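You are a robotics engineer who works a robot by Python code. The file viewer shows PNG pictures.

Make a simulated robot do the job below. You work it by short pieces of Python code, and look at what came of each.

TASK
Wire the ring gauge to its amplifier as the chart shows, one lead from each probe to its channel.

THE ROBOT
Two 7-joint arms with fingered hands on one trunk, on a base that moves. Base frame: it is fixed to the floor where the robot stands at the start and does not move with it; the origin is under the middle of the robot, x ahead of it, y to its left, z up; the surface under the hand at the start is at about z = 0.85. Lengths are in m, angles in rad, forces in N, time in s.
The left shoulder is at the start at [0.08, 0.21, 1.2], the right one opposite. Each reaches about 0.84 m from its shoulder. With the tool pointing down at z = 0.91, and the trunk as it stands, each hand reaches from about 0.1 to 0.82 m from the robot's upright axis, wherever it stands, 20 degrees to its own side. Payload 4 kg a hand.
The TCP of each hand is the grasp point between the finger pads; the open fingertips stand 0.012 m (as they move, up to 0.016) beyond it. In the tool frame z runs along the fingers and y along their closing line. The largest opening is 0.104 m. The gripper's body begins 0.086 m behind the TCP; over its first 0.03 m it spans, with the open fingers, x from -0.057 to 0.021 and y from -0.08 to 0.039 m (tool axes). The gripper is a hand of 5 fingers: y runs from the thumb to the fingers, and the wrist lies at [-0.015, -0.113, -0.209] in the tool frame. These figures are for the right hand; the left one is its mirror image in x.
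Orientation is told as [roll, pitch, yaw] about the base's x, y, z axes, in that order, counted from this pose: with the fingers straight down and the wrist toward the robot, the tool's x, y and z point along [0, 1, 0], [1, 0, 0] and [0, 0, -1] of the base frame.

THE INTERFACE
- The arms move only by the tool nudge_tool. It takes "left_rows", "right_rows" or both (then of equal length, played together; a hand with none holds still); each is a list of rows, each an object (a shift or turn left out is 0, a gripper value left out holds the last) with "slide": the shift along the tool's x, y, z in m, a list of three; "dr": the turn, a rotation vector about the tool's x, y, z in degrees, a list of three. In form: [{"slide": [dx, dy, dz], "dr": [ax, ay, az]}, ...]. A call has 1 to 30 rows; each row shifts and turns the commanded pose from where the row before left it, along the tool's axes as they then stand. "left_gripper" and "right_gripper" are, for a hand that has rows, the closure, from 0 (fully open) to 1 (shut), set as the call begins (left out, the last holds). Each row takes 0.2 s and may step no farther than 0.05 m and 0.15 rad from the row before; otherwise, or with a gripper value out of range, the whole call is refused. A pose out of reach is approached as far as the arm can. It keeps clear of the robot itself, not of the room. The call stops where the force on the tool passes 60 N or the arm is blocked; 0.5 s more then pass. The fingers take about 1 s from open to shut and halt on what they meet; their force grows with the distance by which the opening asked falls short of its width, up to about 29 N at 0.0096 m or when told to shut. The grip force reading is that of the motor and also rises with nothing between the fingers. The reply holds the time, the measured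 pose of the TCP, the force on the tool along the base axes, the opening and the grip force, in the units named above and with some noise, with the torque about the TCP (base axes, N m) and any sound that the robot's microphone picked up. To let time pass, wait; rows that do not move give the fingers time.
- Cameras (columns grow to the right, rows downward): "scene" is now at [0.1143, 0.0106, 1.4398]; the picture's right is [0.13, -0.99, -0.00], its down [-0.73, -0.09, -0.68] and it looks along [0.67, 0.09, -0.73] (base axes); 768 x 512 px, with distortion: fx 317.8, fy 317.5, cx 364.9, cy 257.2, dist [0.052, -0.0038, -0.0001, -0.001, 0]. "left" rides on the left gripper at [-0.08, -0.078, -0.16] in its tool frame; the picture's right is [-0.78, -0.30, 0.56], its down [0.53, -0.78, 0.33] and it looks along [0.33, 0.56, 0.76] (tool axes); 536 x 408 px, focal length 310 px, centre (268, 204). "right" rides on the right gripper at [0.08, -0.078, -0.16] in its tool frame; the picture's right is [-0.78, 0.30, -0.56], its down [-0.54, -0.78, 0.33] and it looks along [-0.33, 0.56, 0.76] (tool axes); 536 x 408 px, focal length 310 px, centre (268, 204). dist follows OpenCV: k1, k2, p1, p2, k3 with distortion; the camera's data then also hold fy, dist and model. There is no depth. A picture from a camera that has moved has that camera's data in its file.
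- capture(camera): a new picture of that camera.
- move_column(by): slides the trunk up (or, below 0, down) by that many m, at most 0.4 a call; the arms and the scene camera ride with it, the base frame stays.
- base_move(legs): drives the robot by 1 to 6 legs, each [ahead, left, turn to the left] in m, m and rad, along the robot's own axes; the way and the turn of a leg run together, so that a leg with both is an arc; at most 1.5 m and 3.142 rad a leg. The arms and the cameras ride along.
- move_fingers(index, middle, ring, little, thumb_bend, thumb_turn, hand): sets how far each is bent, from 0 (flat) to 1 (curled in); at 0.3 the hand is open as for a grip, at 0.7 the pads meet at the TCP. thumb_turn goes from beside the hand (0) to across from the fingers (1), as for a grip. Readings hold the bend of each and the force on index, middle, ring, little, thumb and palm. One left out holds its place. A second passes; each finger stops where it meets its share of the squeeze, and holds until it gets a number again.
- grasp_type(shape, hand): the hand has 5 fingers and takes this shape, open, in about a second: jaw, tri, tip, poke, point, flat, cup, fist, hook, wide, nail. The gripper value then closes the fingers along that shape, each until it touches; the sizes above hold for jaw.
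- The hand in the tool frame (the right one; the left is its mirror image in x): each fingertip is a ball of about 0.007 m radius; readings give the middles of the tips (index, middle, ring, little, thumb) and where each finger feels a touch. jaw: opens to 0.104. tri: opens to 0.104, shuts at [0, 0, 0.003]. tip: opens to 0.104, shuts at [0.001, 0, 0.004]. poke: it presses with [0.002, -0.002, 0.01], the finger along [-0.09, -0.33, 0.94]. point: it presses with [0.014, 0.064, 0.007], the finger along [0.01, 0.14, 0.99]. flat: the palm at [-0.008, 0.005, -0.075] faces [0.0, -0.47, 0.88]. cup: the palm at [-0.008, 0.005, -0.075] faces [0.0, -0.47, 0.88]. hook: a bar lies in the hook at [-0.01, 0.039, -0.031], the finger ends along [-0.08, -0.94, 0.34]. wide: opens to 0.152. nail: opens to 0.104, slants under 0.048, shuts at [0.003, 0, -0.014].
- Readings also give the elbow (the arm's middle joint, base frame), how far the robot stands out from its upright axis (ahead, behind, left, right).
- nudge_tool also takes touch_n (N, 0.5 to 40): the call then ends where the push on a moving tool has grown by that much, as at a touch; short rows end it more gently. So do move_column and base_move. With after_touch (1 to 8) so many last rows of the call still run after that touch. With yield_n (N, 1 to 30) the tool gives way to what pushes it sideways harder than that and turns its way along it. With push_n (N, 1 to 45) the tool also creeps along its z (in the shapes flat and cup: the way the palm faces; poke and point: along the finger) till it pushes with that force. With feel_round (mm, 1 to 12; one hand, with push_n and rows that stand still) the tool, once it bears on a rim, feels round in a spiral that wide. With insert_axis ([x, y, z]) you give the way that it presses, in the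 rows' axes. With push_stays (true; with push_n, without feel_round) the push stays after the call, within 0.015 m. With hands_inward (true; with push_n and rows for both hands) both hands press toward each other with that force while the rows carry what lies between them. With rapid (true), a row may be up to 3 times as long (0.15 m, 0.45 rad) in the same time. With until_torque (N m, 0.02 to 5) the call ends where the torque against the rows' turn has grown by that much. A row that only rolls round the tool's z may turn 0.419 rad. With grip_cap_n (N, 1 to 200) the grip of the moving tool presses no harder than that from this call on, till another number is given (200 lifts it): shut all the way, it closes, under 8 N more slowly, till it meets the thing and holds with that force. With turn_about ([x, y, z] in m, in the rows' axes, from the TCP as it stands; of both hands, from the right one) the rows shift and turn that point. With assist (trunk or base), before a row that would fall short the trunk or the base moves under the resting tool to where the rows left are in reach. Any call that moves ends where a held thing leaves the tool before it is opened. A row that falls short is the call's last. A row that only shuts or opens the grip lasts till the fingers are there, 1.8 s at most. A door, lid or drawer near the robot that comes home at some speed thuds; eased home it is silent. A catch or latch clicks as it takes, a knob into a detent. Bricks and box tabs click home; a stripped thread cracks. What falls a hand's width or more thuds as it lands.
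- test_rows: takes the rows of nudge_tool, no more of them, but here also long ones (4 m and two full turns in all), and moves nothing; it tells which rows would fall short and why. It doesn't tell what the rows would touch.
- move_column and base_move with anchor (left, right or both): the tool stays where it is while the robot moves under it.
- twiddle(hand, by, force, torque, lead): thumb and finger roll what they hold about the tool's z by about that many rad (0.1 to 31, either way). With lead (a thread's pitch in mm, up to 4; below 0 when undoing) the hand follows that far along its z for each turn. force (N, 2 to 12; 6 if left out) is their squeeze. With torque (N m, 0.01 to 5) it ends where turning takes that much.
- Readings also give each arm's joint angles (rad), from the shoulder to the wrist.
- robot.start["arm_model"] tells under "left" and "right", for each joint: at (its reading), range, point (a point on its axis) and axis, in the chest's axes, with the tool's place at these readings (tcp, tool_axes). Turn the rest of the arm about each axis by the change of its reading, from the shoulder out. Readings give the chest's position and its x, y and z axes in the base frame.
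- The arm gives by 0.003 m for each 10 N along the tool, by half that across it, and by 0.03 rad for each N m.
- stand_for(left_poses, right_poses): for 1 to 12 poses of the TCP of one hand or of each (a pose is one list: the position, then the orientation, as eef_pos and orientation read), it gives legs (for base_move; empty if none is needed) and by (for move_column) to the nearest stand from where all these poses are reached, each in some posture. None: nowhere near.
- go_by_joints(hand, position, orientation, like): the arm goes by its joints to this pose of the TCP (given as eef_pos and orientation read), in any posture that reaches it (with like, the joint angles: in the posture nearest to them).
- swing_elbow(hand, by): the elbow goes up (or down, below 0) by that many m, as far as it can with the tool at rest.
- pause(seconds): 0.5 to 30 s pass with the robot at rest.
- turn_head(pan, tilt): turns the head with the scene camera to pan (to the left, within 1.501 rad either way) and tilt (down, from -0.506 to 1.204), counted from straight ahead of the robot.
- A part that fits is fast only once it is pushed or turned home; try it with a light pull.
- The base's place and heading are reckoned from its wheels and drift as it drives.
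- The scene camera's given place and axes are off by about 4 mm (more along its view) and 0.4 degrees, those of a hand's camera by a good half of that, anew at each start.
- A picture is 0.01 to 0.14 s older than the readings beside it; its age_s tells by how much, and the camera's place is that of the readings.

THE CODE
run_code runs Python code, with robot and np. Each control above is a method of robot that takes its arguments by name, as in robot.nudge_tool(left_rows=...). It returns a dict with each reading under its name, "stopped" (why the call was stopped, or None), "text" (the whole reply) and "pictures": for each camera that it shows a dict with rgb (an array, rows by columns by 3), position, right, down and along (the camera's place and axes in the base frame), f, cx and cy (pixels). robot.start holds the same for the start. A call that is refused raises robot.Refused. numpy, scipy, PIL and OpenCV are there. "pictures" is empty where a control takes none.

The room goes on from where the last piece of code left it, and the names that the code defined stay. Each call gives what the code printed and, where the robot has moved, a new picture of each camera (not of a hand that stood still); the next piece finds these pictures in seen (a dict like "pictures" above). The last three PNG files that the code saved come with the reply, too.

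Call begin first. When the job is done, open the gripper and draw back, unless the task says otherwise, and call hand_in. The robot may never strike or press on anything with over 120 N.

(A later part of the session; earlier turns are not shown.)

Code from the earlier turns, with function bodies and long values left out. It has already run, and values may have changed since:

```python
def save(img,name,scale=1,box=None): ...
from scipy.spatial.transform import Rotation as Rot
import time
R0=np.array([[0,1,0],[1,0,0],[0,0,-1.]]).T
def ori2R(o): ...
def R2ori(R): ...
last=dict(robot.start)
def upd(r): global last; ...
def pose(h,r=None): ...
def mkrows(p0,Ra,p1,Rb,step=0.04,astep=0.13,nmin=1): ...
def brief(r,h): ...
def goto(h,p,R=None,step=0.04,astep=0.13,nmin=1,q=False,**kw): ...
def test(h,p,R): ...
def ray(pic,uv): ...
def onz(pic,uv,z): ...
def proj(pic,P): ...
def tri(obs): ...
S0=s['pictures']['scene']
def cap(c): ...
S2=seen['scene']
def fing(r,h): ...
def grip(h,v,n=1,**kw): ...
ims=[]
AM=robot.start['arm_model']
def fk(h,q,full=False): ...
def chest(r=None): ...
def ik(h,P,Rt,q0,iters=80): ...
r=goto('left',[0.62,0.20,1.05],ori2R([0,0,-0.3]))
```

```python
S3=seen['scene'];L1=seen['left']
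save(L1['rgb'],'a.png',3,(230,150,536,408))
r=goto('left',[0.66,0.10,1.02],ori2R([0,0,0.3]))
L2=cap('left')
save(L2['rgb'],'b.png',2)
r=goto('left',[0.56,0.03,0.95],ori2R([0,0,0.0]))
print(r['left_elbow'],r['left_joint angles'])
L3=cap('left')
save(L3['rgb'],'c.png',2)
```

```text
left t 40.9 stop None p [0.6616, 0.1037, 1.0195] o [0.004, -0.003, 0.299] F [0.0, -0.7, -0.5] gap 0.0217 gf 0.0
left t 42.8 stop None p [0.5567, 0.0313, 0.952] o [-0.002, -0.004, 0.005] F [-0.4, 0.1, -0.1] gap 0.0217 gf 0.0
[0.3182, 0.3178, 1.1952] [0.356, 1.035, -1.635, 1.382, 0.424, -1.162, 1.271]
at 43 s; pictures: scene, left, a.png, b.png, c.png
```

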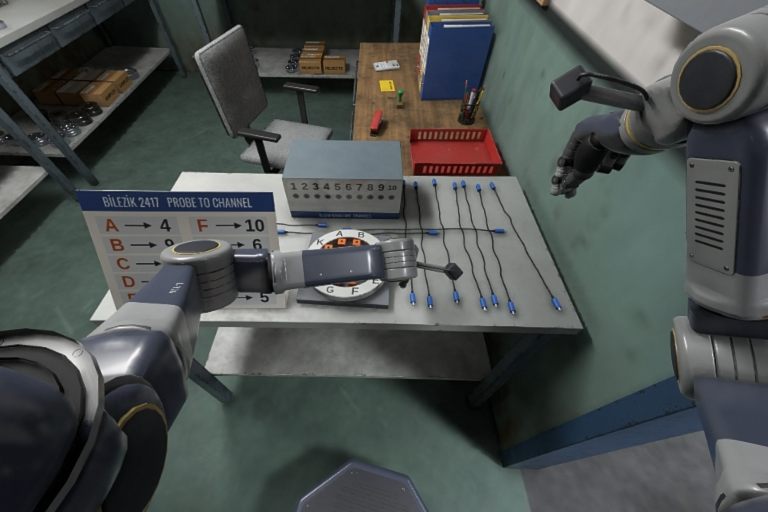

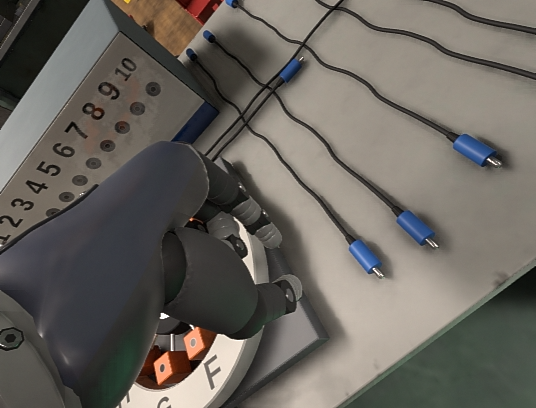

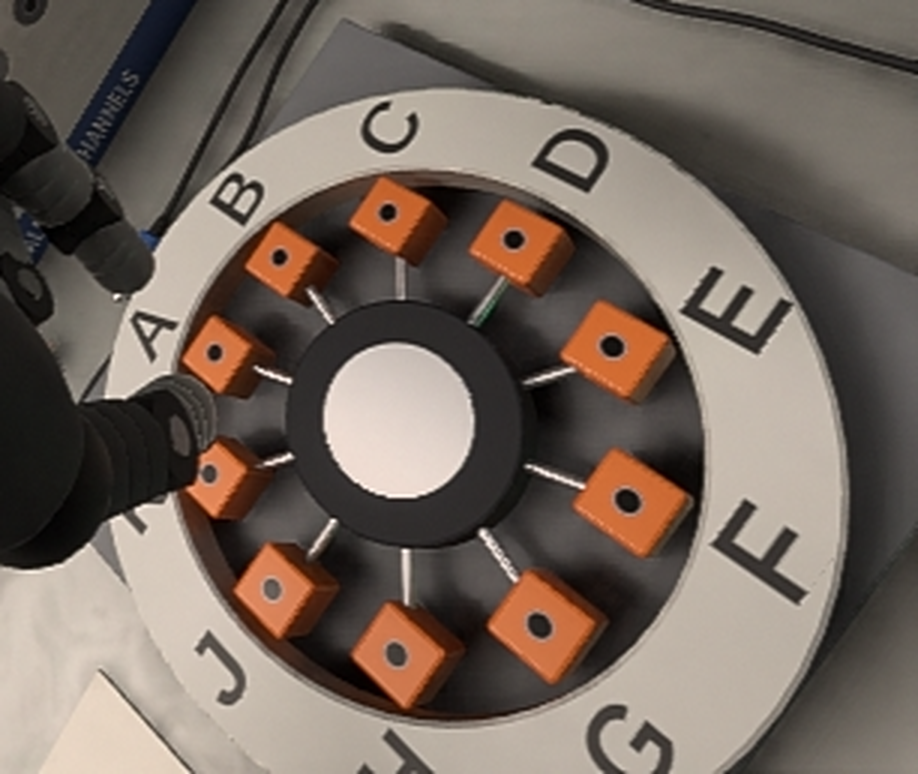

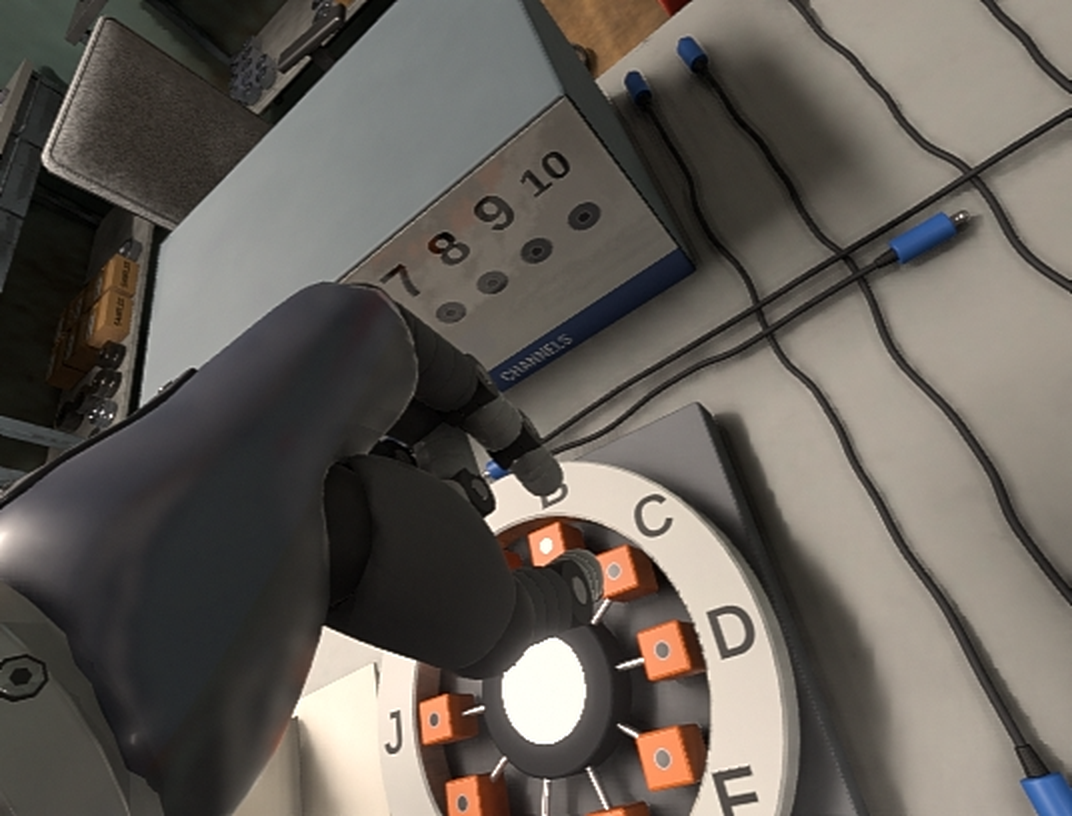

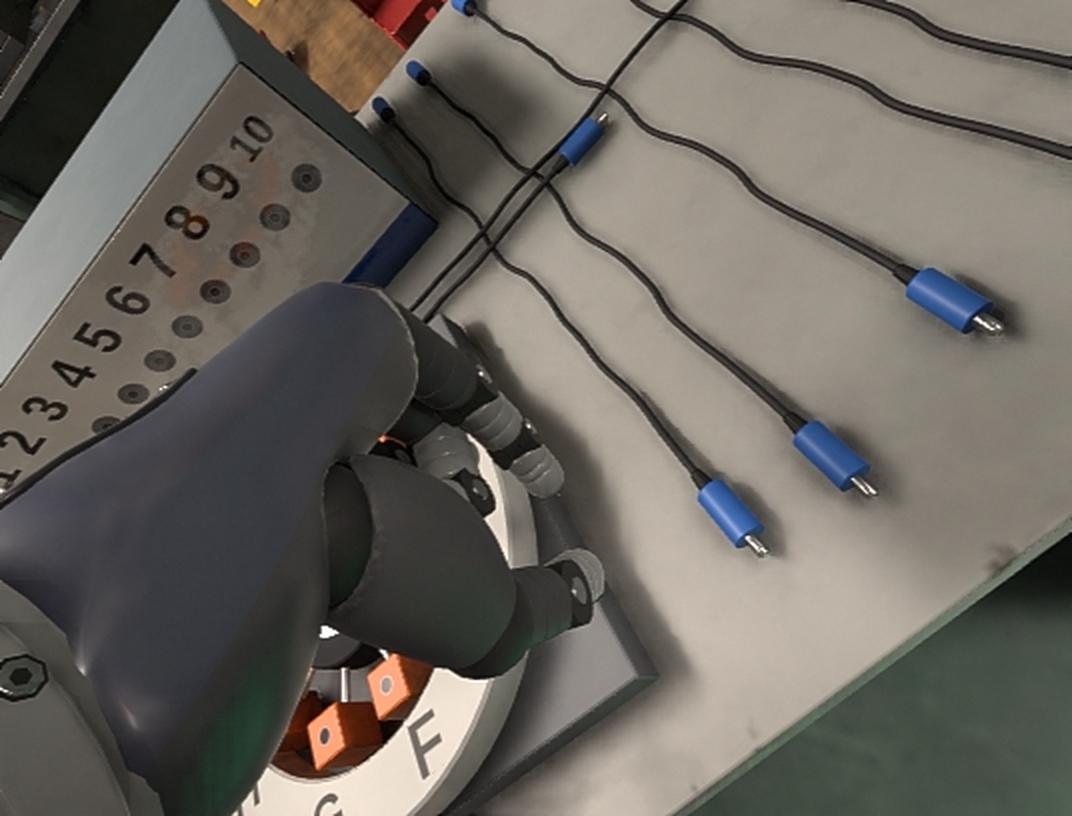

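```python
S4=seen['scene']
def T(p): # old base -> table frame
    c,s_=np.cos(.224),np.sin(.224);return np.array([c*p[0]+s_*p[1],-s_*p[0]+c*p[1],p[2]])
def sh(n,obs):
    P,e=tri(obs);print(n,P,T(P),e);return P
def c3(u,v,x0,y0,k): return (x0+(u+.5)/k-.5,y0+(v+.5)/k-.5)
h2=lambda u,v:c3(u,v,0,0,2)
l1=lambda u,v:c3(u,v,230,150,3)
a=sh('ch10',[(L2,h2(584,216)),(L3,h2(307,178)),(L1,(266,108))])
b=sh('ch9',[(L2,h2(537,251)),(L3,h2(275,217)),(L1,(252.5,130))])
b=sh('ch8',[(L2,h2(492,283)),(L3,h2(244,255)),(L1,(240,152))])
b=sh('ch7',[(L2,h2(450,313)),(L3,h2(215,292))])
for n,o in dict(B=[(L1,l1(280,258)),(L2,h2(546,546))],C=[(L1,l1(388,212)),(L2,h2(614,571))],D=[(L1,l1(513,240)),(L2,h2(662,650))],E=[(L1,l1(612,346)),(L2,h2(663,760))],J=[(L1,l1(271,590)),(L2,h2(434,720))],H=[(L1,l1(396,654)),(L2,h2(462,803))],F=[(L1,l1(627,501)),(L3,h2(386,685))],G=[(L1,l1(539,626)),(L3,h2(324,737))]).items(): sh(n,o)
for uv in [(709,490),(751,535),(768,556),(690,466),(697,500),(721,480)]:
    print(uv,T(onz(L3,h2(*uv),0.857)))
sh('chartTR',[(S4,(272,194)),(S2,(377.5,220)),(S0,(215,170))])
sh('chartTL',[(S4,(77,191)),(S2,(227.5,185))])
sh('ampTR',[(L2,h2(565,96)),(L3,h2(240,65))])
sh('ampBR',[(L2,h2(694,266)),(L3,h2(438,222))])
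for uv in [(502,466),(540,460),(300,490),(350,461),(414,481)]: print(uv,T(onz(S4,uv,0)),T(onz(S4,uv,0.3)))
save(L2['rgb'],'a.png',6,(350,60,510,190))
save(L3['rgb'],'b.png',6,(330,190,470,300))
```

```text
ch10 [0.844  0.1141 0.9488] [ 0.8483 -0.0762  0.9488] [array([ 0.5, -0.2]), array([-0.5, -0.3]), array([0.1, 0.6])]
ch9 [0.8376 0.1459 0.9482] [ 0.8491 -0.0438  0.9482] [array([-0.1, -0.4]), array([-0.1, -0. ]), array([0.3, 0.3])]
ch8 [0.8301 0.1774 0.9481] [ 0.8487 -0.0114  0.9481] [array([0. , 0.1]), array([0.1, 0.2]), array([-0.1, -0.2])]
ch7 [0.8237 0.2094 0.9475] [0.8496 0.0212 0.9475] [array([ 0.1, -0. ]), array([-0.1,  0.1])]
B [0.688  0.1824 0.8991] [0.7113 0.0251 0.8991] [array([-0.3, -0.1]), array([0.2, 0.3])]
C [0.6687 0.1433 0.8999] [ 0.6838 -0.0088  0.8999] [array([-0.2, -0.1]), array([0.2, 0.2])]
D [0.6306 0.1237 0.8994] [ 0.6423 -0.0194  0.8994] [array([-0.5, -0.1]), array([0.3, 0.4])]
E [0.5876 0.1298 0.8995] [ 0.6017 -0.004   0.8995] [array([-0.5, -0.1]), array([0.3, 0.4])]
J [0.6075 0.263  0.8966] [0.6507 0.1215 0.8966] [array([-0.2, -0.1]), array([0.1, 0.2])]
H [0.5691 0.2424 0.8971] [0.6088 0.1099 0.8971] [array([-0.7, -0.3]), array([0.4, 0.6])]
F [0.556  0.1602 0.8993] [0.5777 0.0327 0.8993] [array([0.2, 0.3]), array([-0. , -0.3])]
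G [0.5485 0.2029 0.8993] [0.5799 0.076  0.8993] [array([0.2, 0.3]), array([ 0. , -0.4])]
(709, 490) [ 0.564  -0.1276  0.857 ]
(751, 535) [ 0.538  -0.1285  0.857 ]
(768, 556) [ 0.5275 -0.1281  0.857 ]
(690, 466) [ 0.5781 -0.1282  0.857 ]
(697, 500) [ 0.5642 -0.1208  0.857 ]
(721, 480) [ 0.5638 -0.1342  0.857 ]
chartTR [0.6006 0.3565 1.1087] [0.6648 0.2141 1.1087] [array([ 1.1, -1. ]), array([-0.4,  0.7]), array([-1.1,  0.2])]
chartTL [0.5133 0.7929 1.0899] [0.6766 0.6591 1.0899] [array([ 0. , -0.2]), array([-0. ,  0.1])]
ampTR [0.8516 0.0876 1.0107] [ 0.8497 -0.1038  1.0107] [array([0., 0.]), array([-0.,  0.])]
ampBR [0.8586 0.0874 0.8533] [ 0.8565 -0.1055  0.8533] [array([ 0.3, -0.3]), array([-0.2,  0.3])]
(502, 466) [ 0.2825 -0.5635  0.    ] [ 0.2499 -0.4579  0.3   ]
(540, 460) [ 0.3101 -0.724  -0.    ] [ 0.2722 -0.588   0.3   ]
(300, 490) [0.1821 0.253  0.    ] [0.1685 0.2039 0.3   ]
(350, 461) [0.2793 0.0609 0.    ] [0.2473 0.0482 0.3   ]
(414, 481) [ 0.2201 -0.1997  0.    ] [ 0.1994 -0.1631  0.3   ]
at 43 s; pictures: a.png, b.png
```

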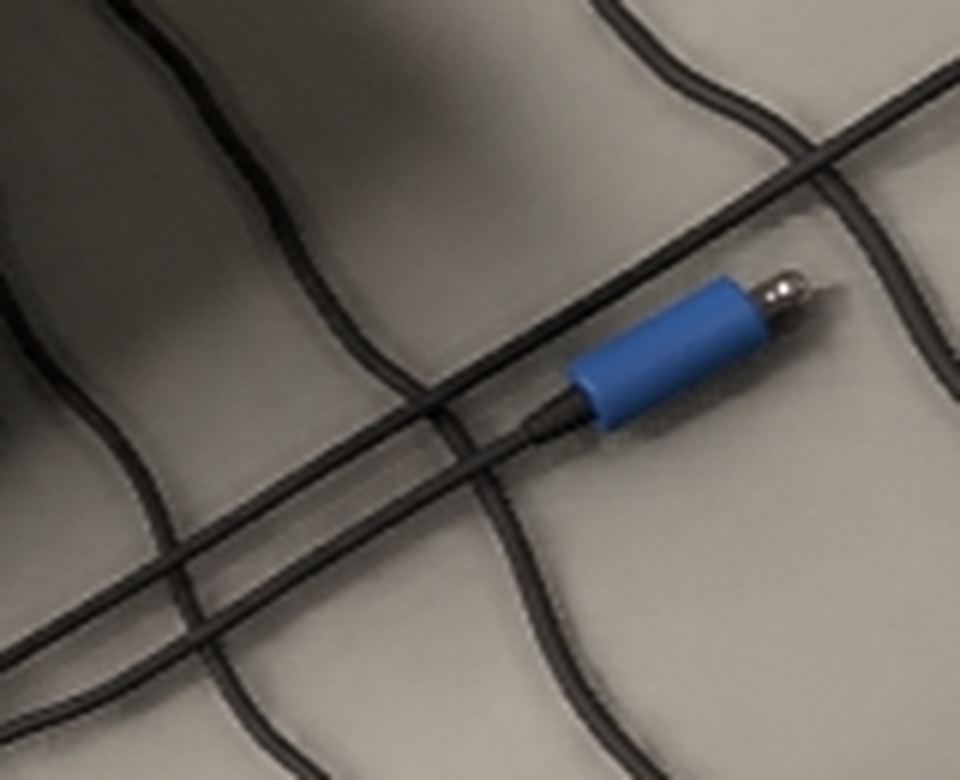

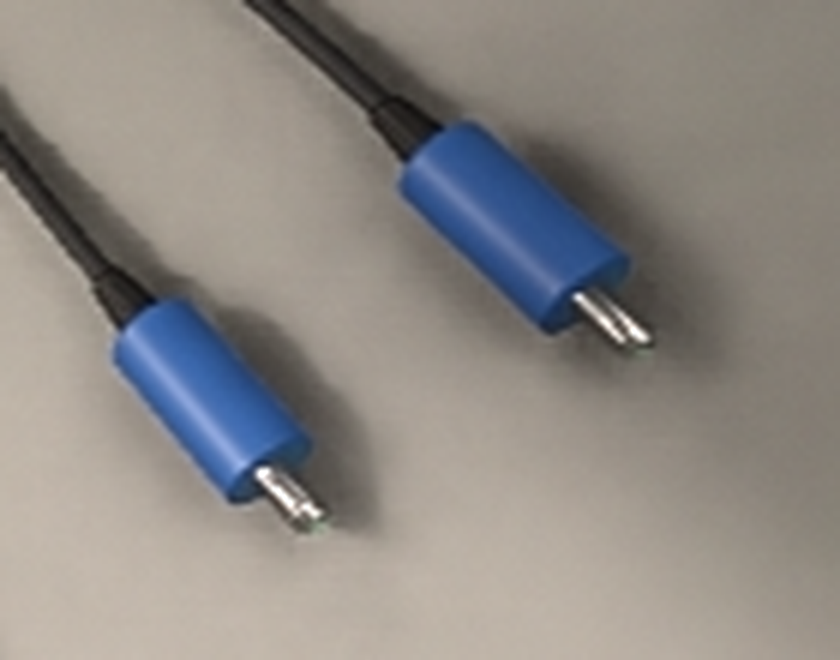

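```python
Z=np.array([0,0,1.])
def hv(deg): return np.array([np.cos(np.radians(deg)),np.sin(np.radians(deg)),0])
def Rflat(h,head,th):
    a=hv(head);t=np.radians(th)
    z=a*np.sin(t)-Z*np.cos(t);i=a*np.cos(t)+Z*np.sin(t)
    x=-i if h=='left' else i
    return np.array([x,np.cross(z,x),z]).T
def Rvert(h,head,th): # head: the heading in which the fingers point
    a=hv(head);t=np.radians(th)
    z=a*np.cos(t)-Z*np.sin(t);i=-a*np.sin(t)-Z*np.cos(t)
    x=-i if h=='left' else i
    return np.array([x,np.cross(z,x),z]).T
def segpts(a,b,n=6): return a+np.linspace(0,1,n)[:,None]*(b-a)
def boxd(P,lo,hi): return np.linalg.norm(np.maximum(0,np.maximum(np.array(lo)-P,P-np.array(hi))),axis=1)
def clearT(P):
    d={}
    d['amp']=boxd(P,[.85,-.105,.85],[1.03,.25,1.012]).min()
    ch=np.array([[.53+.135*u,0,.85+.26*u] for u in np.linspace(0,1,14)])
    Pc=P.copy();dy=np.maximum(0,np.maximum(.21-P[:,1],P[:,1]-.67));Pc[:,1]=0
    d['chart']=np.sqrt(np.linalg.norm(Pc[:,None]-ch[None],axis=2).min(1)**2+dy**2).min()
    d['table']=boxd(P,[.477,-.53,.8],[1.07,.75,.85]).min()
    d['wall']=(P[:,1]+.555).min()
    k=min(d,key=d.get);return d[k],k
rng=np.random.default_rng(0)
def sols(h,P,R,st,n=10):
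    c=np.array([st[0],st[1],st[3]]);Rc=Rot.from_euler('z',st[2]).as_matrix()
    lo,hi=np.array(AM[h]['range']).T;out=[]
    for k in range(n):
        q0=np.array([.5,1.2,-1.2,1.4,0,0,0])+rng.uniform(-1,1,7)*np.array([.8,.5,1,.5,2,1.5,2.5])
        q,e=ik(h,Rc.T@(np.array(P)-c),Rc.T@R,q0,40)
        if e<1e-3:
            p,_,pts,_=fk(h,q,True);W=pts@Rc.T+c
            wr=np.array(P)+R@np.array([.015 if h=='left' else -.015,-.113,-.209])
            cl,kk=clearT(np.vstack([segpts(W[1],W[3]),segpts(W[3],wr)]))
            out.append((min(np.min(np.minimum(q-lo,hi-q)),(cl-.05)*6),q,cl,kk,W[3]))
    out.sort(key=lambda o:-o[0]);return out
poses={'n1':([.555,-.128,.857],Rflat('left',180,40)),'n4':([.555,-.30,.857],Rflat('left',180,40)),'n7':([.555,-.46,.857],Rflat('left',180,40)),
'A45':([.713,.07,.92],Rvert('left',45,40)),'A0':([.713,.07,.92],Rvert('left',0,40)),'A90':([.713,.07,.92],Rvert('left',90,40)),'F45':([.578,.033,.92],Rvert('left',45,40)),'J45':([.65,.12,.92],Rvert('left',45,40)),
'tr':([.8,-.22,.857],Rflat('left',-45,30)),'x1':([.8,-.41,.857],Rflat('left',-90,40)),'x3':([.83,.19,.857],Rflat('left',-90,30)),'c1':([.83,.216,.948],Rflat('left',0,30)),'c10':([.83,-.076,.948],Rflat('left',0,30))}
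t0=time.time()
for st in [(.16,-.12,0,1.3),(.16,-.12,-.3,1.3)]:
    print(st)
    for n,(P,R) in poses.items():
        o=sols('left',P,R,st,8)
        print('  ',n,len(o),(np.round(o[0][0],2),np.round(o[0][1],2),round(o[0][2],3),o[0][3],np.round(o[0][4],2)) if o else None)
print(time.time()-t0)
```

```text
(0.16, -0.12, 0, 1.3)
   n1 3 (np.float64(0.55), array([ 0.14,  0.92, -1.37,  0.62, -1.22,  1.45,  2.09]), np.float64(0.149), 'amp', array([0.47, 0.14, 1.12]))
   n4 0 None
   n7 0 None
   A45 5 (np.float64(0.87), array([ 0.51,  0.08, -0.71,  1.66, -0.23, -0.72, -0.78]), np.float64(0.196), 'chart', array([0.24, 0.11, 1.  ]))
   A0 8 (np.float64(0.15), array([ 1.04,  1.28, -2.16,  1.5 ,  0.01,  0.13,  0.09]), np.float64(0.076), 'chart', array([0.37, 0.35, 1.23]))
   A90 6 (np.float64(0.48), array([ 0.1 ,  0.54, -0.87,  1.24, -0.62, -1.53,  0.4 ]), np.float64(0.199), 'table', array([0.38, 0.12, 1.04]))
   F45 7 (np.float64(0.57), array([ 0.69, -0.58, -0.72,  1.99, -0.31, -0.51, -1.17]), np.float64(0.232), 'table', array([ 0.09, -0.01,  1.06]))
   J45 7 (np.float64(0.43), array([ 1.44,  0.75, -2.12,  1.86, -0.3 , -0.8 ,  0.09]), np.float64(0.197), 'chart', array([0.25, 0.3 , 1.09]))
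   tr 8 (np.float64(0.46), array([-0.61,  0.83, -0.15,  0.5 , -0.66, -0.91,  2.01]), np.float64(0.18), 'table', array([ 0.41, -0.03,  1.08]))
   x1 0 None
   x3 7 (np.float64(-0.13), array([ 0.46,  0.99, -0.26,  0.22,  1.11, -0.9 , -0.68]), np.float64(0.029), 'chart', array([0.45, 0.2 , 1.12]))
   c1 6 (np.float64(0.41), array([-0.44,  0.92,  1.08,  0.99,  1.83,  0.92, -1.59]), np.float64(0.118), 'chart', array([ 0.44, -0.02,  1.11]))
   c10 6 (np.float64(0.37), array([-0.36,  1.13, -0.96,  0.4 ,  0.05, -1.52,  2.54]), np.float64(0.195), 'amp', array([0.49, 0.01, 1.16]))
(0.16, -0.12, -0.3, 1.3)
   n1 7 (np.float64(0.44), array([ 0.76,  0.91, -1.68,  1.01,  1.98, -1.32, -0.95]), np.float64(0.123), 'chart', array([0.5 , 0.18, 1.12]))
   n4 8 (np.float64(0.61), array([ 0.13,  0.9 , -1.33,  0.64,  1.96, -1.22, -0.86]), np.float64(0.157), 'table', array([0.53, 0.04, 1.11]))
   n7 0 None
   A45 5 (np.float64(0.72), array([ 0.8 , -0.17, -0.48,  1.85, -0.05, -0.67, -1.14]), np.float64(0.196), 'chart', array([0.23, 0.03, 1.01]))
   A0 7 (np.float64(0.15), array([ 1.42,  1.45, -2.41,  1.65, -2.1 , -0.28,  2.25]), np.float64(0.076), 'chart', array([0.41, 0.33, 1.28]))
   A90 6 (np.float64(0.71), array([-0.45,  0.21,  0.38,  1.51, -1.03, -1.3 ,  0.12]), np.float64(0.183), 'table', array([0.32, 0.02, 1.  ]))
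   F45 2 (np.float64(0.28), array([ 1.09, -0.87, -0.48,  2.12,  0.41, -0.44, -2.03]), np.float64(0.232), 'table', array([ 0.12, -0.11,  1.12]))
   J45 6 (np.float64(0.17), array([ 1.7 , -0.6 , -0.71,  2.  ,  0.5 , -0.87, -2.23]), np.float64(0.197), 'chart', array([ 0.25, -0.12,  1.06]))
   tr 8 (np.float64(0.78), array([ 0.01,  0.63, -0.78,  0.95, -0.36, -1.15,  2.09]), np.float64(0.18), 'table', array([0.46, 0.02, 1.05]))
   x1 7 (np.float64(0.3), array([-0.23,  0.95, -1.01,  0.33,  0.46, -0.26,  1.41]), np.float64(0.157), 'table', array([ 0.51, -0.05,  1.12]))
   x3 6 (np.float64(-0.14), array([ 1.04,  1.31, -2.53,  0.62, -2.76, -0.62, -1.05]), np.float64(0.027), 'chart', array([0.51, 0.26, 1.24]))
   c1 7 (np.float64(0.37), array([ 0.5 ,  0.53, -0.14,  1.29, -0.57, -1.31,  1.7 ]), np.float64(0.111), 'chart', array([0.43, 0.09, 1.03]))
   c10 6 (np.float64(0.51), array([-0.44,  0.78,  0.43,  0.94, -1.09, -1.5 ,  2.13]), np.float64(0.195), 'amp', array([ 0.44, -0.08,  1.07]))
2.883086681365967
at 43 s; pictures: none, as the robot has not moved
```

```python
r=goto('left',[0.5,0.05,1.15],ori2R([0,0,0.0]))
r=upd(robot.grasp_type(shape='tip',hand='right'))
r=grip('right',0.8)
print(test('right',[0.3,-0.25,1.1],R0)['text'])
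r=goto('right',[0.33,-0.22,1.1],R0)
r=goto('right',[0.22,-0.24,0.82],R0)
print(r['right_elbow'],r['right_joint angles'],r['stands out'])
```

```text
left t 46.5 stop None p [0.5024, 0.0479, 1.1514] o [-0.007, 0.001, -0.004] F [0.3, 0.1, 0.4] gap 0.0217 gf 0.0
right hand would fall short: row 4 (row 4: the arm would meet the robot's body; short by 0.044 m and 0.0 rad; the last pose is in reach with the trunk moved by 0.05 m; with assist the robot looks for a place from which the rows are in reach)
right fingertips at the last pose, as now bent (base frame): [[0.317, -0.249, 1.096], [0.296, -0.258, 1.147], [0.293, -0.274, 1.156], [0.292, -0.285, 1.162], [0.282, -0.249, 1.097]]
right t 52.0 stop None p [0.3358, -0.2183, 1.1048] o [0.0, -0.007, -0.002] F [0.4, -0.4, -0.2] gap 0.0169 gf 0.2
right t 56.6 stop None p [0.2194, -0.2423, 0.821] o [-0.001, 0.0, 0.0] F [0.5, -1.0, 0.8] gap 0.0169 gf 0.1
[-0.1475, -0.1597, 1.1594] [0.201, -0.824, 0.159, 1.871, 0.618, -0.494, -0.737] [0.546, 0.27, 0.418, 0.311]
at 57 s; pictures: scene, right, left
```

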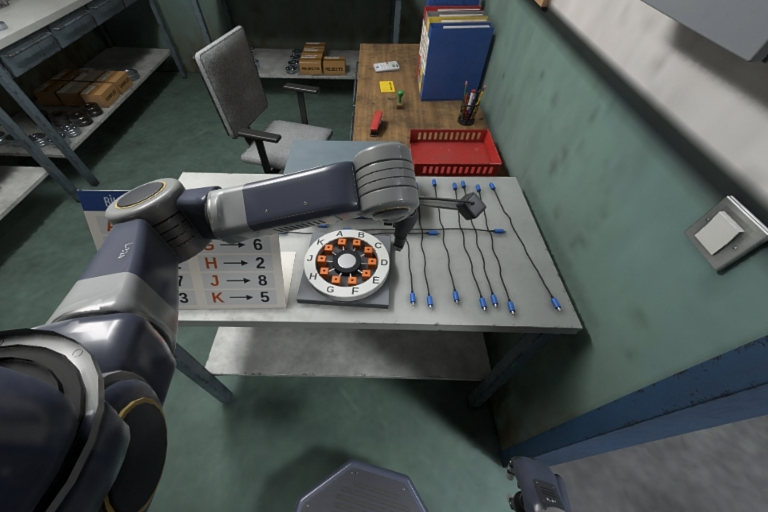

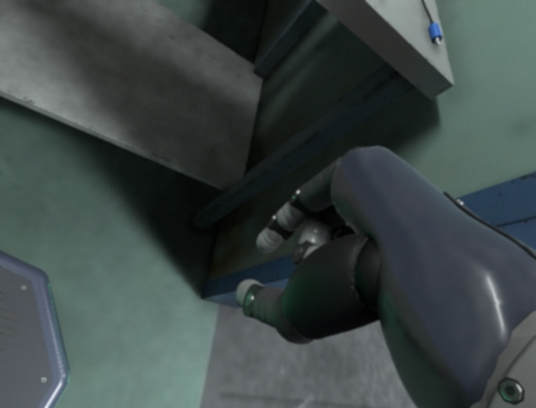

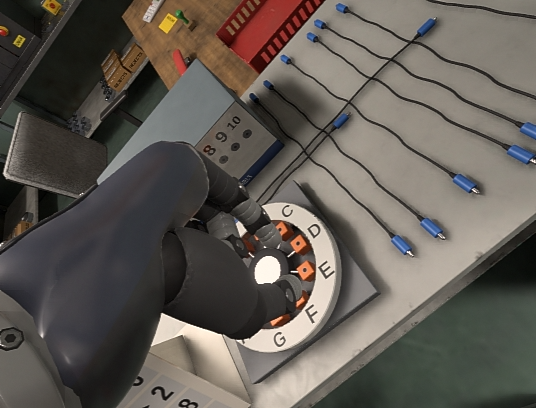

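```python
r=upd(robot.base_move(legs=[[0.178,-0.062,0],[0,0,-0.126]]))
print(r['text'])
r=upd(robot.turn_head(pan=0.4,tilt=1.0))
```

```text
clock: 59.0
left_eef_pos: [0.6836, -0.0752, 1.152]
left_orientation: [-0.006, 0.002, -0.13]
left_contact_force: [-0.5, -0.7, 0.0]
left_moment: [-0.02, -0.01, 0.01]
left_finger_gap: 0.0217
left_gripper_force: 0.1
left_shape: tip
left_bend: [0.62, 0.93, 0.95, 0.96, 0.62, 1.0]
left_finger forces: [0.0, 0.0, 0.0, 0.0, 0.0, 0.1]
left_fingertips: [[-0.0003, 0.0165, 0.0036], [0.0091, -0.0034, -0.0472], [0.025, -0.0075, -0.0556], [0.0374, -0.0078, -0.0623], [0.0002, -0.0176, 0.0024]]
left_joint angles: [0.433, 1.346, -1.346, 1.808, 0.773, -1.635, 1.22]
left_elbow: [0.5595, 0.2422, 1.2804]
right_eef_pos: [0.369, -0.3282, 0.8209]
right_orientation: [-0.005, 0.005, -0.126]
right_contact_force: [-0.2, 0.5, -0.7]
right_moment: [0.02, -0.01, 0.01]
right_finger_gap: 0.0169
right_gripper_force: 0.1
right_shape: tip
right_bend: [0.61, 0.93, 0.95, 0.96, 0.64, 1.0]
right_finger forces: [0.0, 0.0, 0.0, 0.1, 0.0, 0.1]
right_fingertips: [[-0.0012, 0.0167, 0.0038], [-0.0099, -0.0035, -0.0467], [-0.0256, -0.0067, -0.0551], [-0.0358, -0.0078, -0.062], [0.0002, -0.0175, 0.0027]]
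right_joint angles: [0.209, -0.824, 0.154, 1.873, 0.604, -0.497, -0.735]
right_elbow: [0.0147, -0.2034, 1.1625]
trunk travel left (down, up): [-0.725, 0.115]
robot x, y, heading: [0.1801, -0.0605, -0.125]
stands out: [0.545, 0.27, 0.419, 0.309]
chest position: [0.1819, -0.0608, 1.3504]
chest axes: [[0.9923, -0.1242, -0.0007], [0.1242, 0.9923, -0.0007], [0.0008, 0.0006, 1.0]]
head pan, tilt: [0.248, 0.899]
at 60 s; pictures: scene, right, left
```

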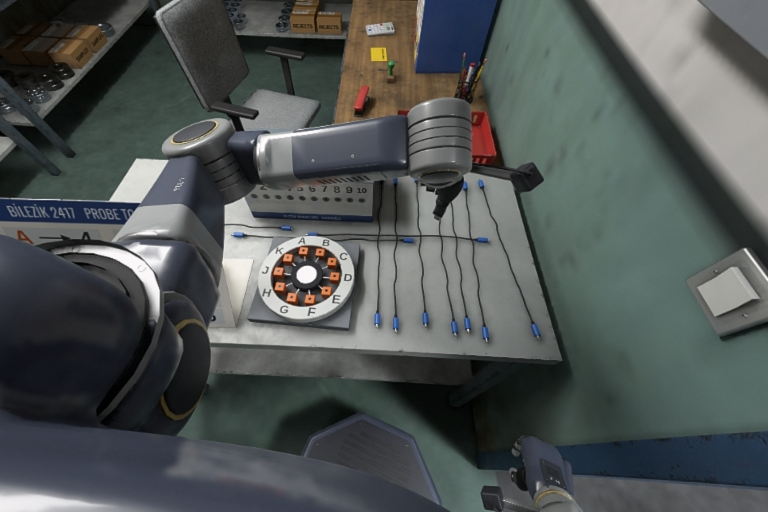

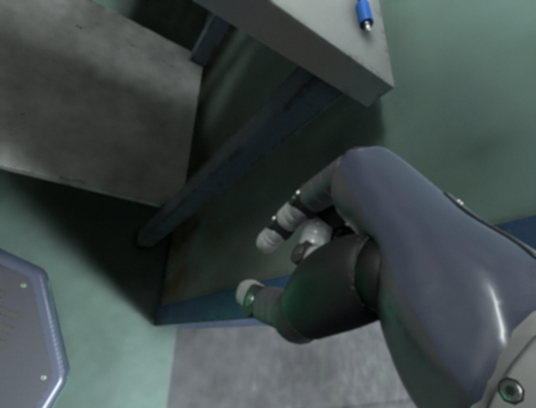

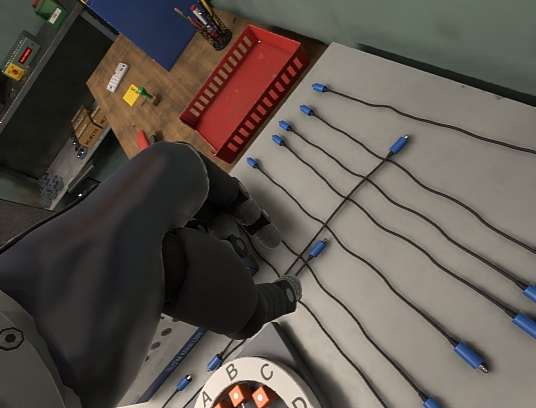

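```python
Rw=Rot.from_euler('z',-.224).as_matrix()   # base -> table
def wp(h='left',r=None):
    p,R=pose(h,r);return Rw@p,Rw@R
def wpic(p):
    q=dict(p)
    for k in ['position','right','down','along']: q[k]=Rw@np.array(p[k])
    return q
def wcap(c='left'): return wpic(cap(c))
def armclear(h='left',r=None):
    r=r or last;p,R=wp(h,r);c,Rc=chest(r);sg=1 if h=='left' else -1
    shp=Rw@(c+Rc@np.array([.076,.21*sg,0]));el=Rw@np.array(r[h+'_elbow']);wr=p+R@np.array([.015*sg,-.113,-.209])
    d,k=clearT(np.vstack([segpts(shp,el,8),segpts(el,wr,8)]));return round(d,3),k
def st(h='left',r=None):
    r=r or last;p,R=wp(h,r)
    print(h[0],'t',r['clock'],'stop',r['stopped'],'p',p,'z',np.round(R[:,2],2),'F',np.round(Rw@r[h+'_contact_force'],1),'gap',r[h+'_finger_gap'],'gf',r[h+'_gripper_force'],'clr',armclear(h,r),'el',np.round(Rw@r[h+'_elbow'],2),'q',np.round(r[h+'_joint angles'],2))
class Stop(Exception): pass
def mv(p=None,R=None,h='left',step=0.03,astep=0.1,chunk=5,q=False,minclr=0.085,nmin=1,**kw):
    p0,Ra=wp(h)
    if R is None:R=Ra
    if p is None:p=p0
    p=np.array(p,float)
    rows=mkrows(p0,Ra,p,R,step,astep,nmin);n=len(rows);c0=armclear(h)[0]
    rv=Rot.from_matrix(Ra.T@R).as_rotvec()
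    i=0
    while i<n:
        j=min(n,i+chunk)
        pj=p0+(p-p0)*j/n;Rj=Ra@Rot.from_rotvec(rv*j/n).as_matrix()
        pc,Rc=wp(h)
        rr=mkrows(pc,Rc,pj,Rj,0.045,0.14,j-i)
        r=upd(robot.nudge_tool(**{h+'_rows':rr},**kw));i=j
        pc,Rc=wp(h);c=armclear(h)[0]
        if r['stopped']:
            st(h)
            if 'touch_n' in kw: return r
            raise Stop(r['stopped'])
        if np.linalg.norm(pc-pj)>0.02 or Rot.from_matrix(Rc.T@Rj).magnitude()>0.12:
            st(h);raise Stop('fell short '+r['text'][:300])
        if c<minclr and c<c0-0.002: st(h);raise Stop('clearance')
        c0=c
    if not q: st(h)
    return r
def wtest(p,R,h='left'):
    return test(h,Rw.T@np.array(p),Rw.T@R)['text'].split('\n')[0]
CAL=[]
def calshot():
    pic=wcap();CAL.append(pic);return pic
st()
mv([.62,-.03,1.06],Rflat('left',-90,0));calshot()
mv([.70,.0,1.03],Rflat('left',-90,15));calshot()
print(wtest([.66,.03,1.0],Rvert('left',60,50)))
```

```text
l t 60.1 stop None p [ 0.6515 -0.2258  1.1501] z [-0.01 -0.   -1.  ] F [ 0.3  0.8 -0.4] gap 0.0217 gf 0.0 clr (np.float64(0.207), 'chart') el [0.6  0.11 1.28] q [ 0.43  1.35 -1.35  1.81  0.77 -1.64  1.22]
l t 62.9 stop None p [ 0.6202 -0.0291  1.0607] z [ 0.    0.01 -1.  ] F [-0.5 -0.6  0.9] gap 0.0217 gf 0.1 clr (np.float64(0.214), 'chart') el [0.48 0.28 1.23] q [ 1.16  1.13 -1.77  2.23  0.46 -1.6   1.39]
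l t 64.2 stop None p [0.6984 0.0001 1.03  ] z [ 0.01 -0.26 -0.97] F [ 0.6  0.1 -1.1] gap 0.0217 gf 0.0 clr (np.float64(0.186), 'chart') el [0.41 0.32 1.22] q [ 1.44  1.09 -1.78  1.97  0.62 -1.02  1.13]
every row is in reach
at 64 s; pictures: scene, left
```

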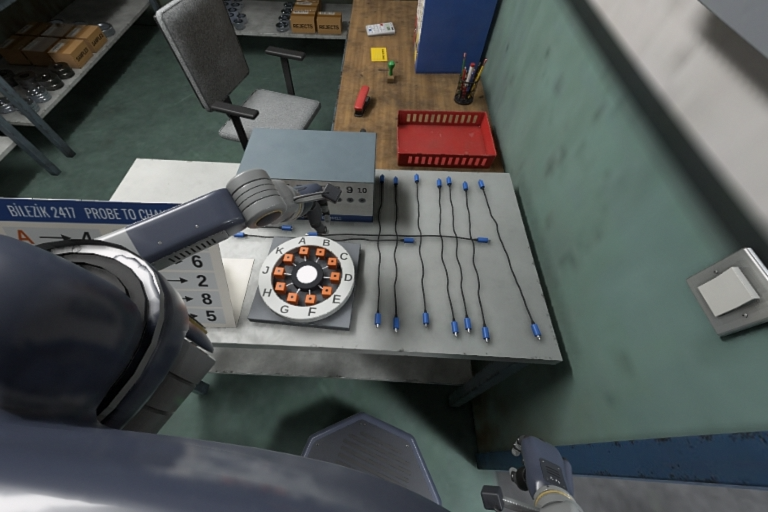

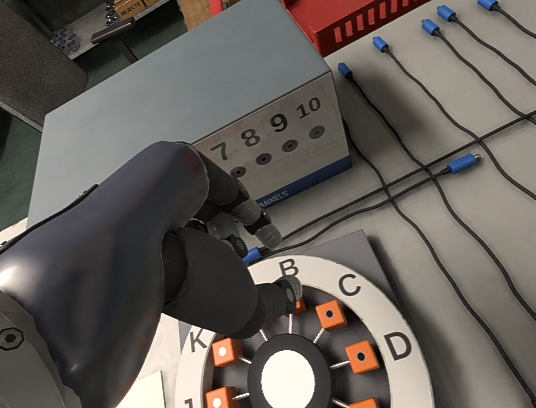

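```python
mv([.66,.03,1.02],Rvert('left',90,70));calshot()
mv([.68,.10,0.98],Rvert('left',75,45));calshot()
mv([.70,.10,0.99],Rvert('left',45,50));calshot()
mv([.72,.19,1.0],Rvert('left',60,45));calshot()
def montage(ims,name,cols=2,scale=1):
    ims=list(ims)
    while len(ims)%cols: ims.append(np.zeros_like(ims[0]))
    save(np.vstack([np.hstack(ims[i:i+cols]) for i in range(0,len(ims),cols)]),name,scale)
montage([c['rgb'] for c in CAL[2:]],'a.png')
```

```text
l t 67.3 stop None p [0.6618 0.031  1.0182] z [ 0.01  0.35 -0.94] F [ 0.2 -0.1 -0.8] gap 0.0217 gf 0.1 clr (np.float64(0.193), 'chart') el [0.51 0.27 1.24] q [ 1.07  1.2  -1.9   2.02  0.38 -1.65  1.28]
l t 69.3 stop None p [0.6807 0.1019 0.9793] z [ 0.19  0.68 -0.71] F [-0.5 -0.5 -1.2] gap 0.0217 gf 0.1 clr (np.float64(0.181), 'chart') el [0.52 0.27 1.27] q [ 1.04  1.26 -2.26  1.9   0.12 -1.58  1.16]
l t 71.4 stop None p [0.7005 0.1004 0.9904] z [ 0.46  0.45 -0.77] F [0.4 1.1 0.7] gap 0.0217 gf 0.1 clr (np.float64(0.18), 'chart') el [0.46 0.33 1.33] q [ 1.35  1.46 -2.36  1.99 -0.12 -0.87  0.97]
l t 72.8 stop None p [0.7184 0.1888 1.0005] z [ 0.35  0.62 -0.71] F [-0.4 -0.9  0.3] gap 0.0217 gf 0.0 clr (np.float64(0.149), 'chart') el [0.43 0.34 1.33] q [ 1.45  1.44 -2.3   1.91 -0.06 -0.99  0.93]
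at 73 s; pictures: scene, left, a.png
```

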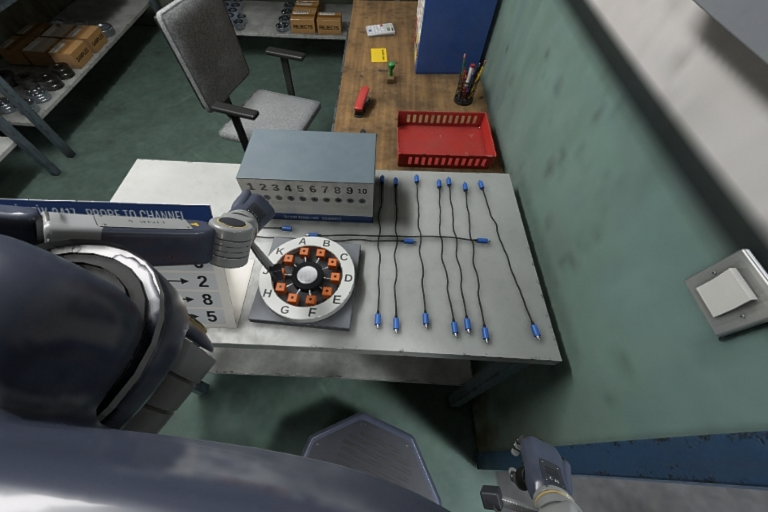

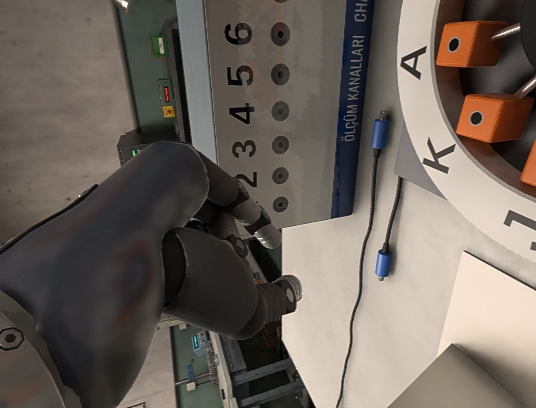

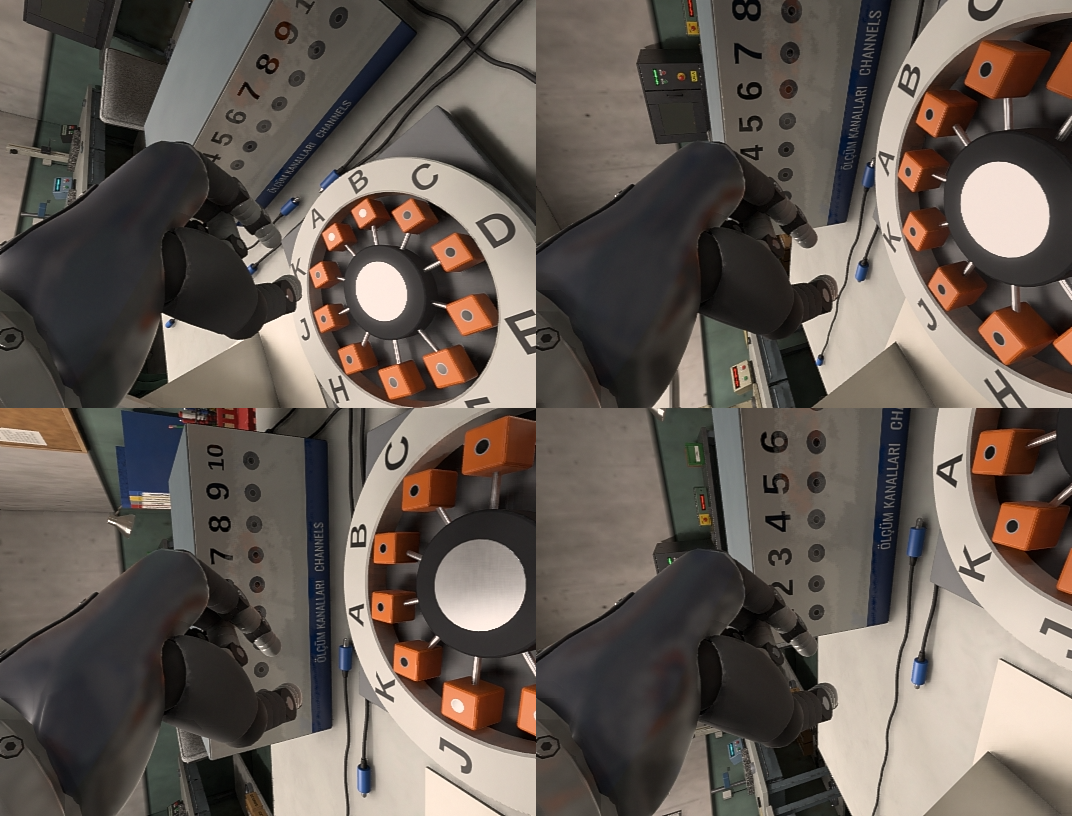

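```python
mv([.70,.10,1.03],Rvert('left',80,70))
mv([.70,.05,1.03],Rflat('left',-45,20));calshot()
mv([.70,.10,1.0],Rflat('left',0,30));calshot()
mv([.76,.12,0.97],Rflat('left',0,40));calshot()
mv([.70,.05,1.03],Rflat('left',-45,20))
mv([.62,.0,1.03],Rflat('left',-120,20));
mv([.62,.08,1.02],Rflat('left',-160,25));calshot()
montage([c['rgb'] for c in CAL[6:]],'a.png')
```

```text
l t 74.9 stop None p [0.6982 0.0995 1.0276] z [ 0.06  0.34 -0.94] F [ 0.5 -0.5 -0.2] gap 0.0217 gf 0.0 clr (np.float64(0.2), 'chart') el [0.46 0.33 1.31] q [ 1.34  1.42 -1.97  2.    0.49 -1.2   1.05]
l t 78.6 stop None p [0.7004 0.0502 1.0293] z [ 0.24 -0.24 -0.94] F [-0.   0.4 -0.3] gap 0.0217 gf 0.0 clr (np.float64(0.2), 'chart') el [0.42 0.29 1.18] q [ 1.39  0.94 -1.78  2.03  0.22 -1.53  1.9 ]
l t 81.3 stop None p [0.7008 0.099  1.0001] z [ 0.5  -0.   -0.87] F [-0.9  0.5  0.2] gap 0.0217 gf 0.0 clr (np.float64(0.194), 'chart') el [0.41 0.23 1.12] q [ 1.23  0.67 -1.66  1.83 -0.14 -1.91  2.46]
l t 82.3 stop None p [0.7613 0.1207 0.9697] z [ 0.65  0.   -0.76] F [0.2 0.2 0. ] gap 0.0217 gf 0.1 clr (np.float64(0.166), 'chart') el [0.41 0.23 1.12] q [ 1.25  0.67 -1.69  1.61 -0.25 -1.61  2.6 ]
l t 84.8 stop None p [0.7037 0.0502 1.0318] z [ 0.24 -0.25 -0.94] F [ 0.1 -0.3 -0.2] gap 0.0217 gf 0.0 clr (np.float64(0.2), 'chart') el [0.42 0.3  1.18] q [ 1.38  0.98 -1.78  2.02  0.25 -1.51  1.92]
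l t 88.9 stop None p [ 0.6191 -0.0003  1.0292] z [-0.17 -0.3  -0.94] F [-0.8  0.5  0.2] gap 0.0217 gf 0.0 clr (np.float64(0.169), 'chart') el [0.46 0.32 1.43] q [ 1.32  1.8  -2.34  2.    1.22 -0.06  0.81]
l t 91.9 stop None p [0.6196 0.0798 1.0206] z [-0.4  -0.15 -0.91] F [ 0.3 -0.6 -0.3] gap 0.0217 gf 0.1 clr (np.float64(0.094), 'chart') el [0.42 0.34 1.29] q [ 1.49  1.34 -1.83  1.46  2.16 -1.23 -0.96]
at 92 s; pictures: scene, left, a.png
```

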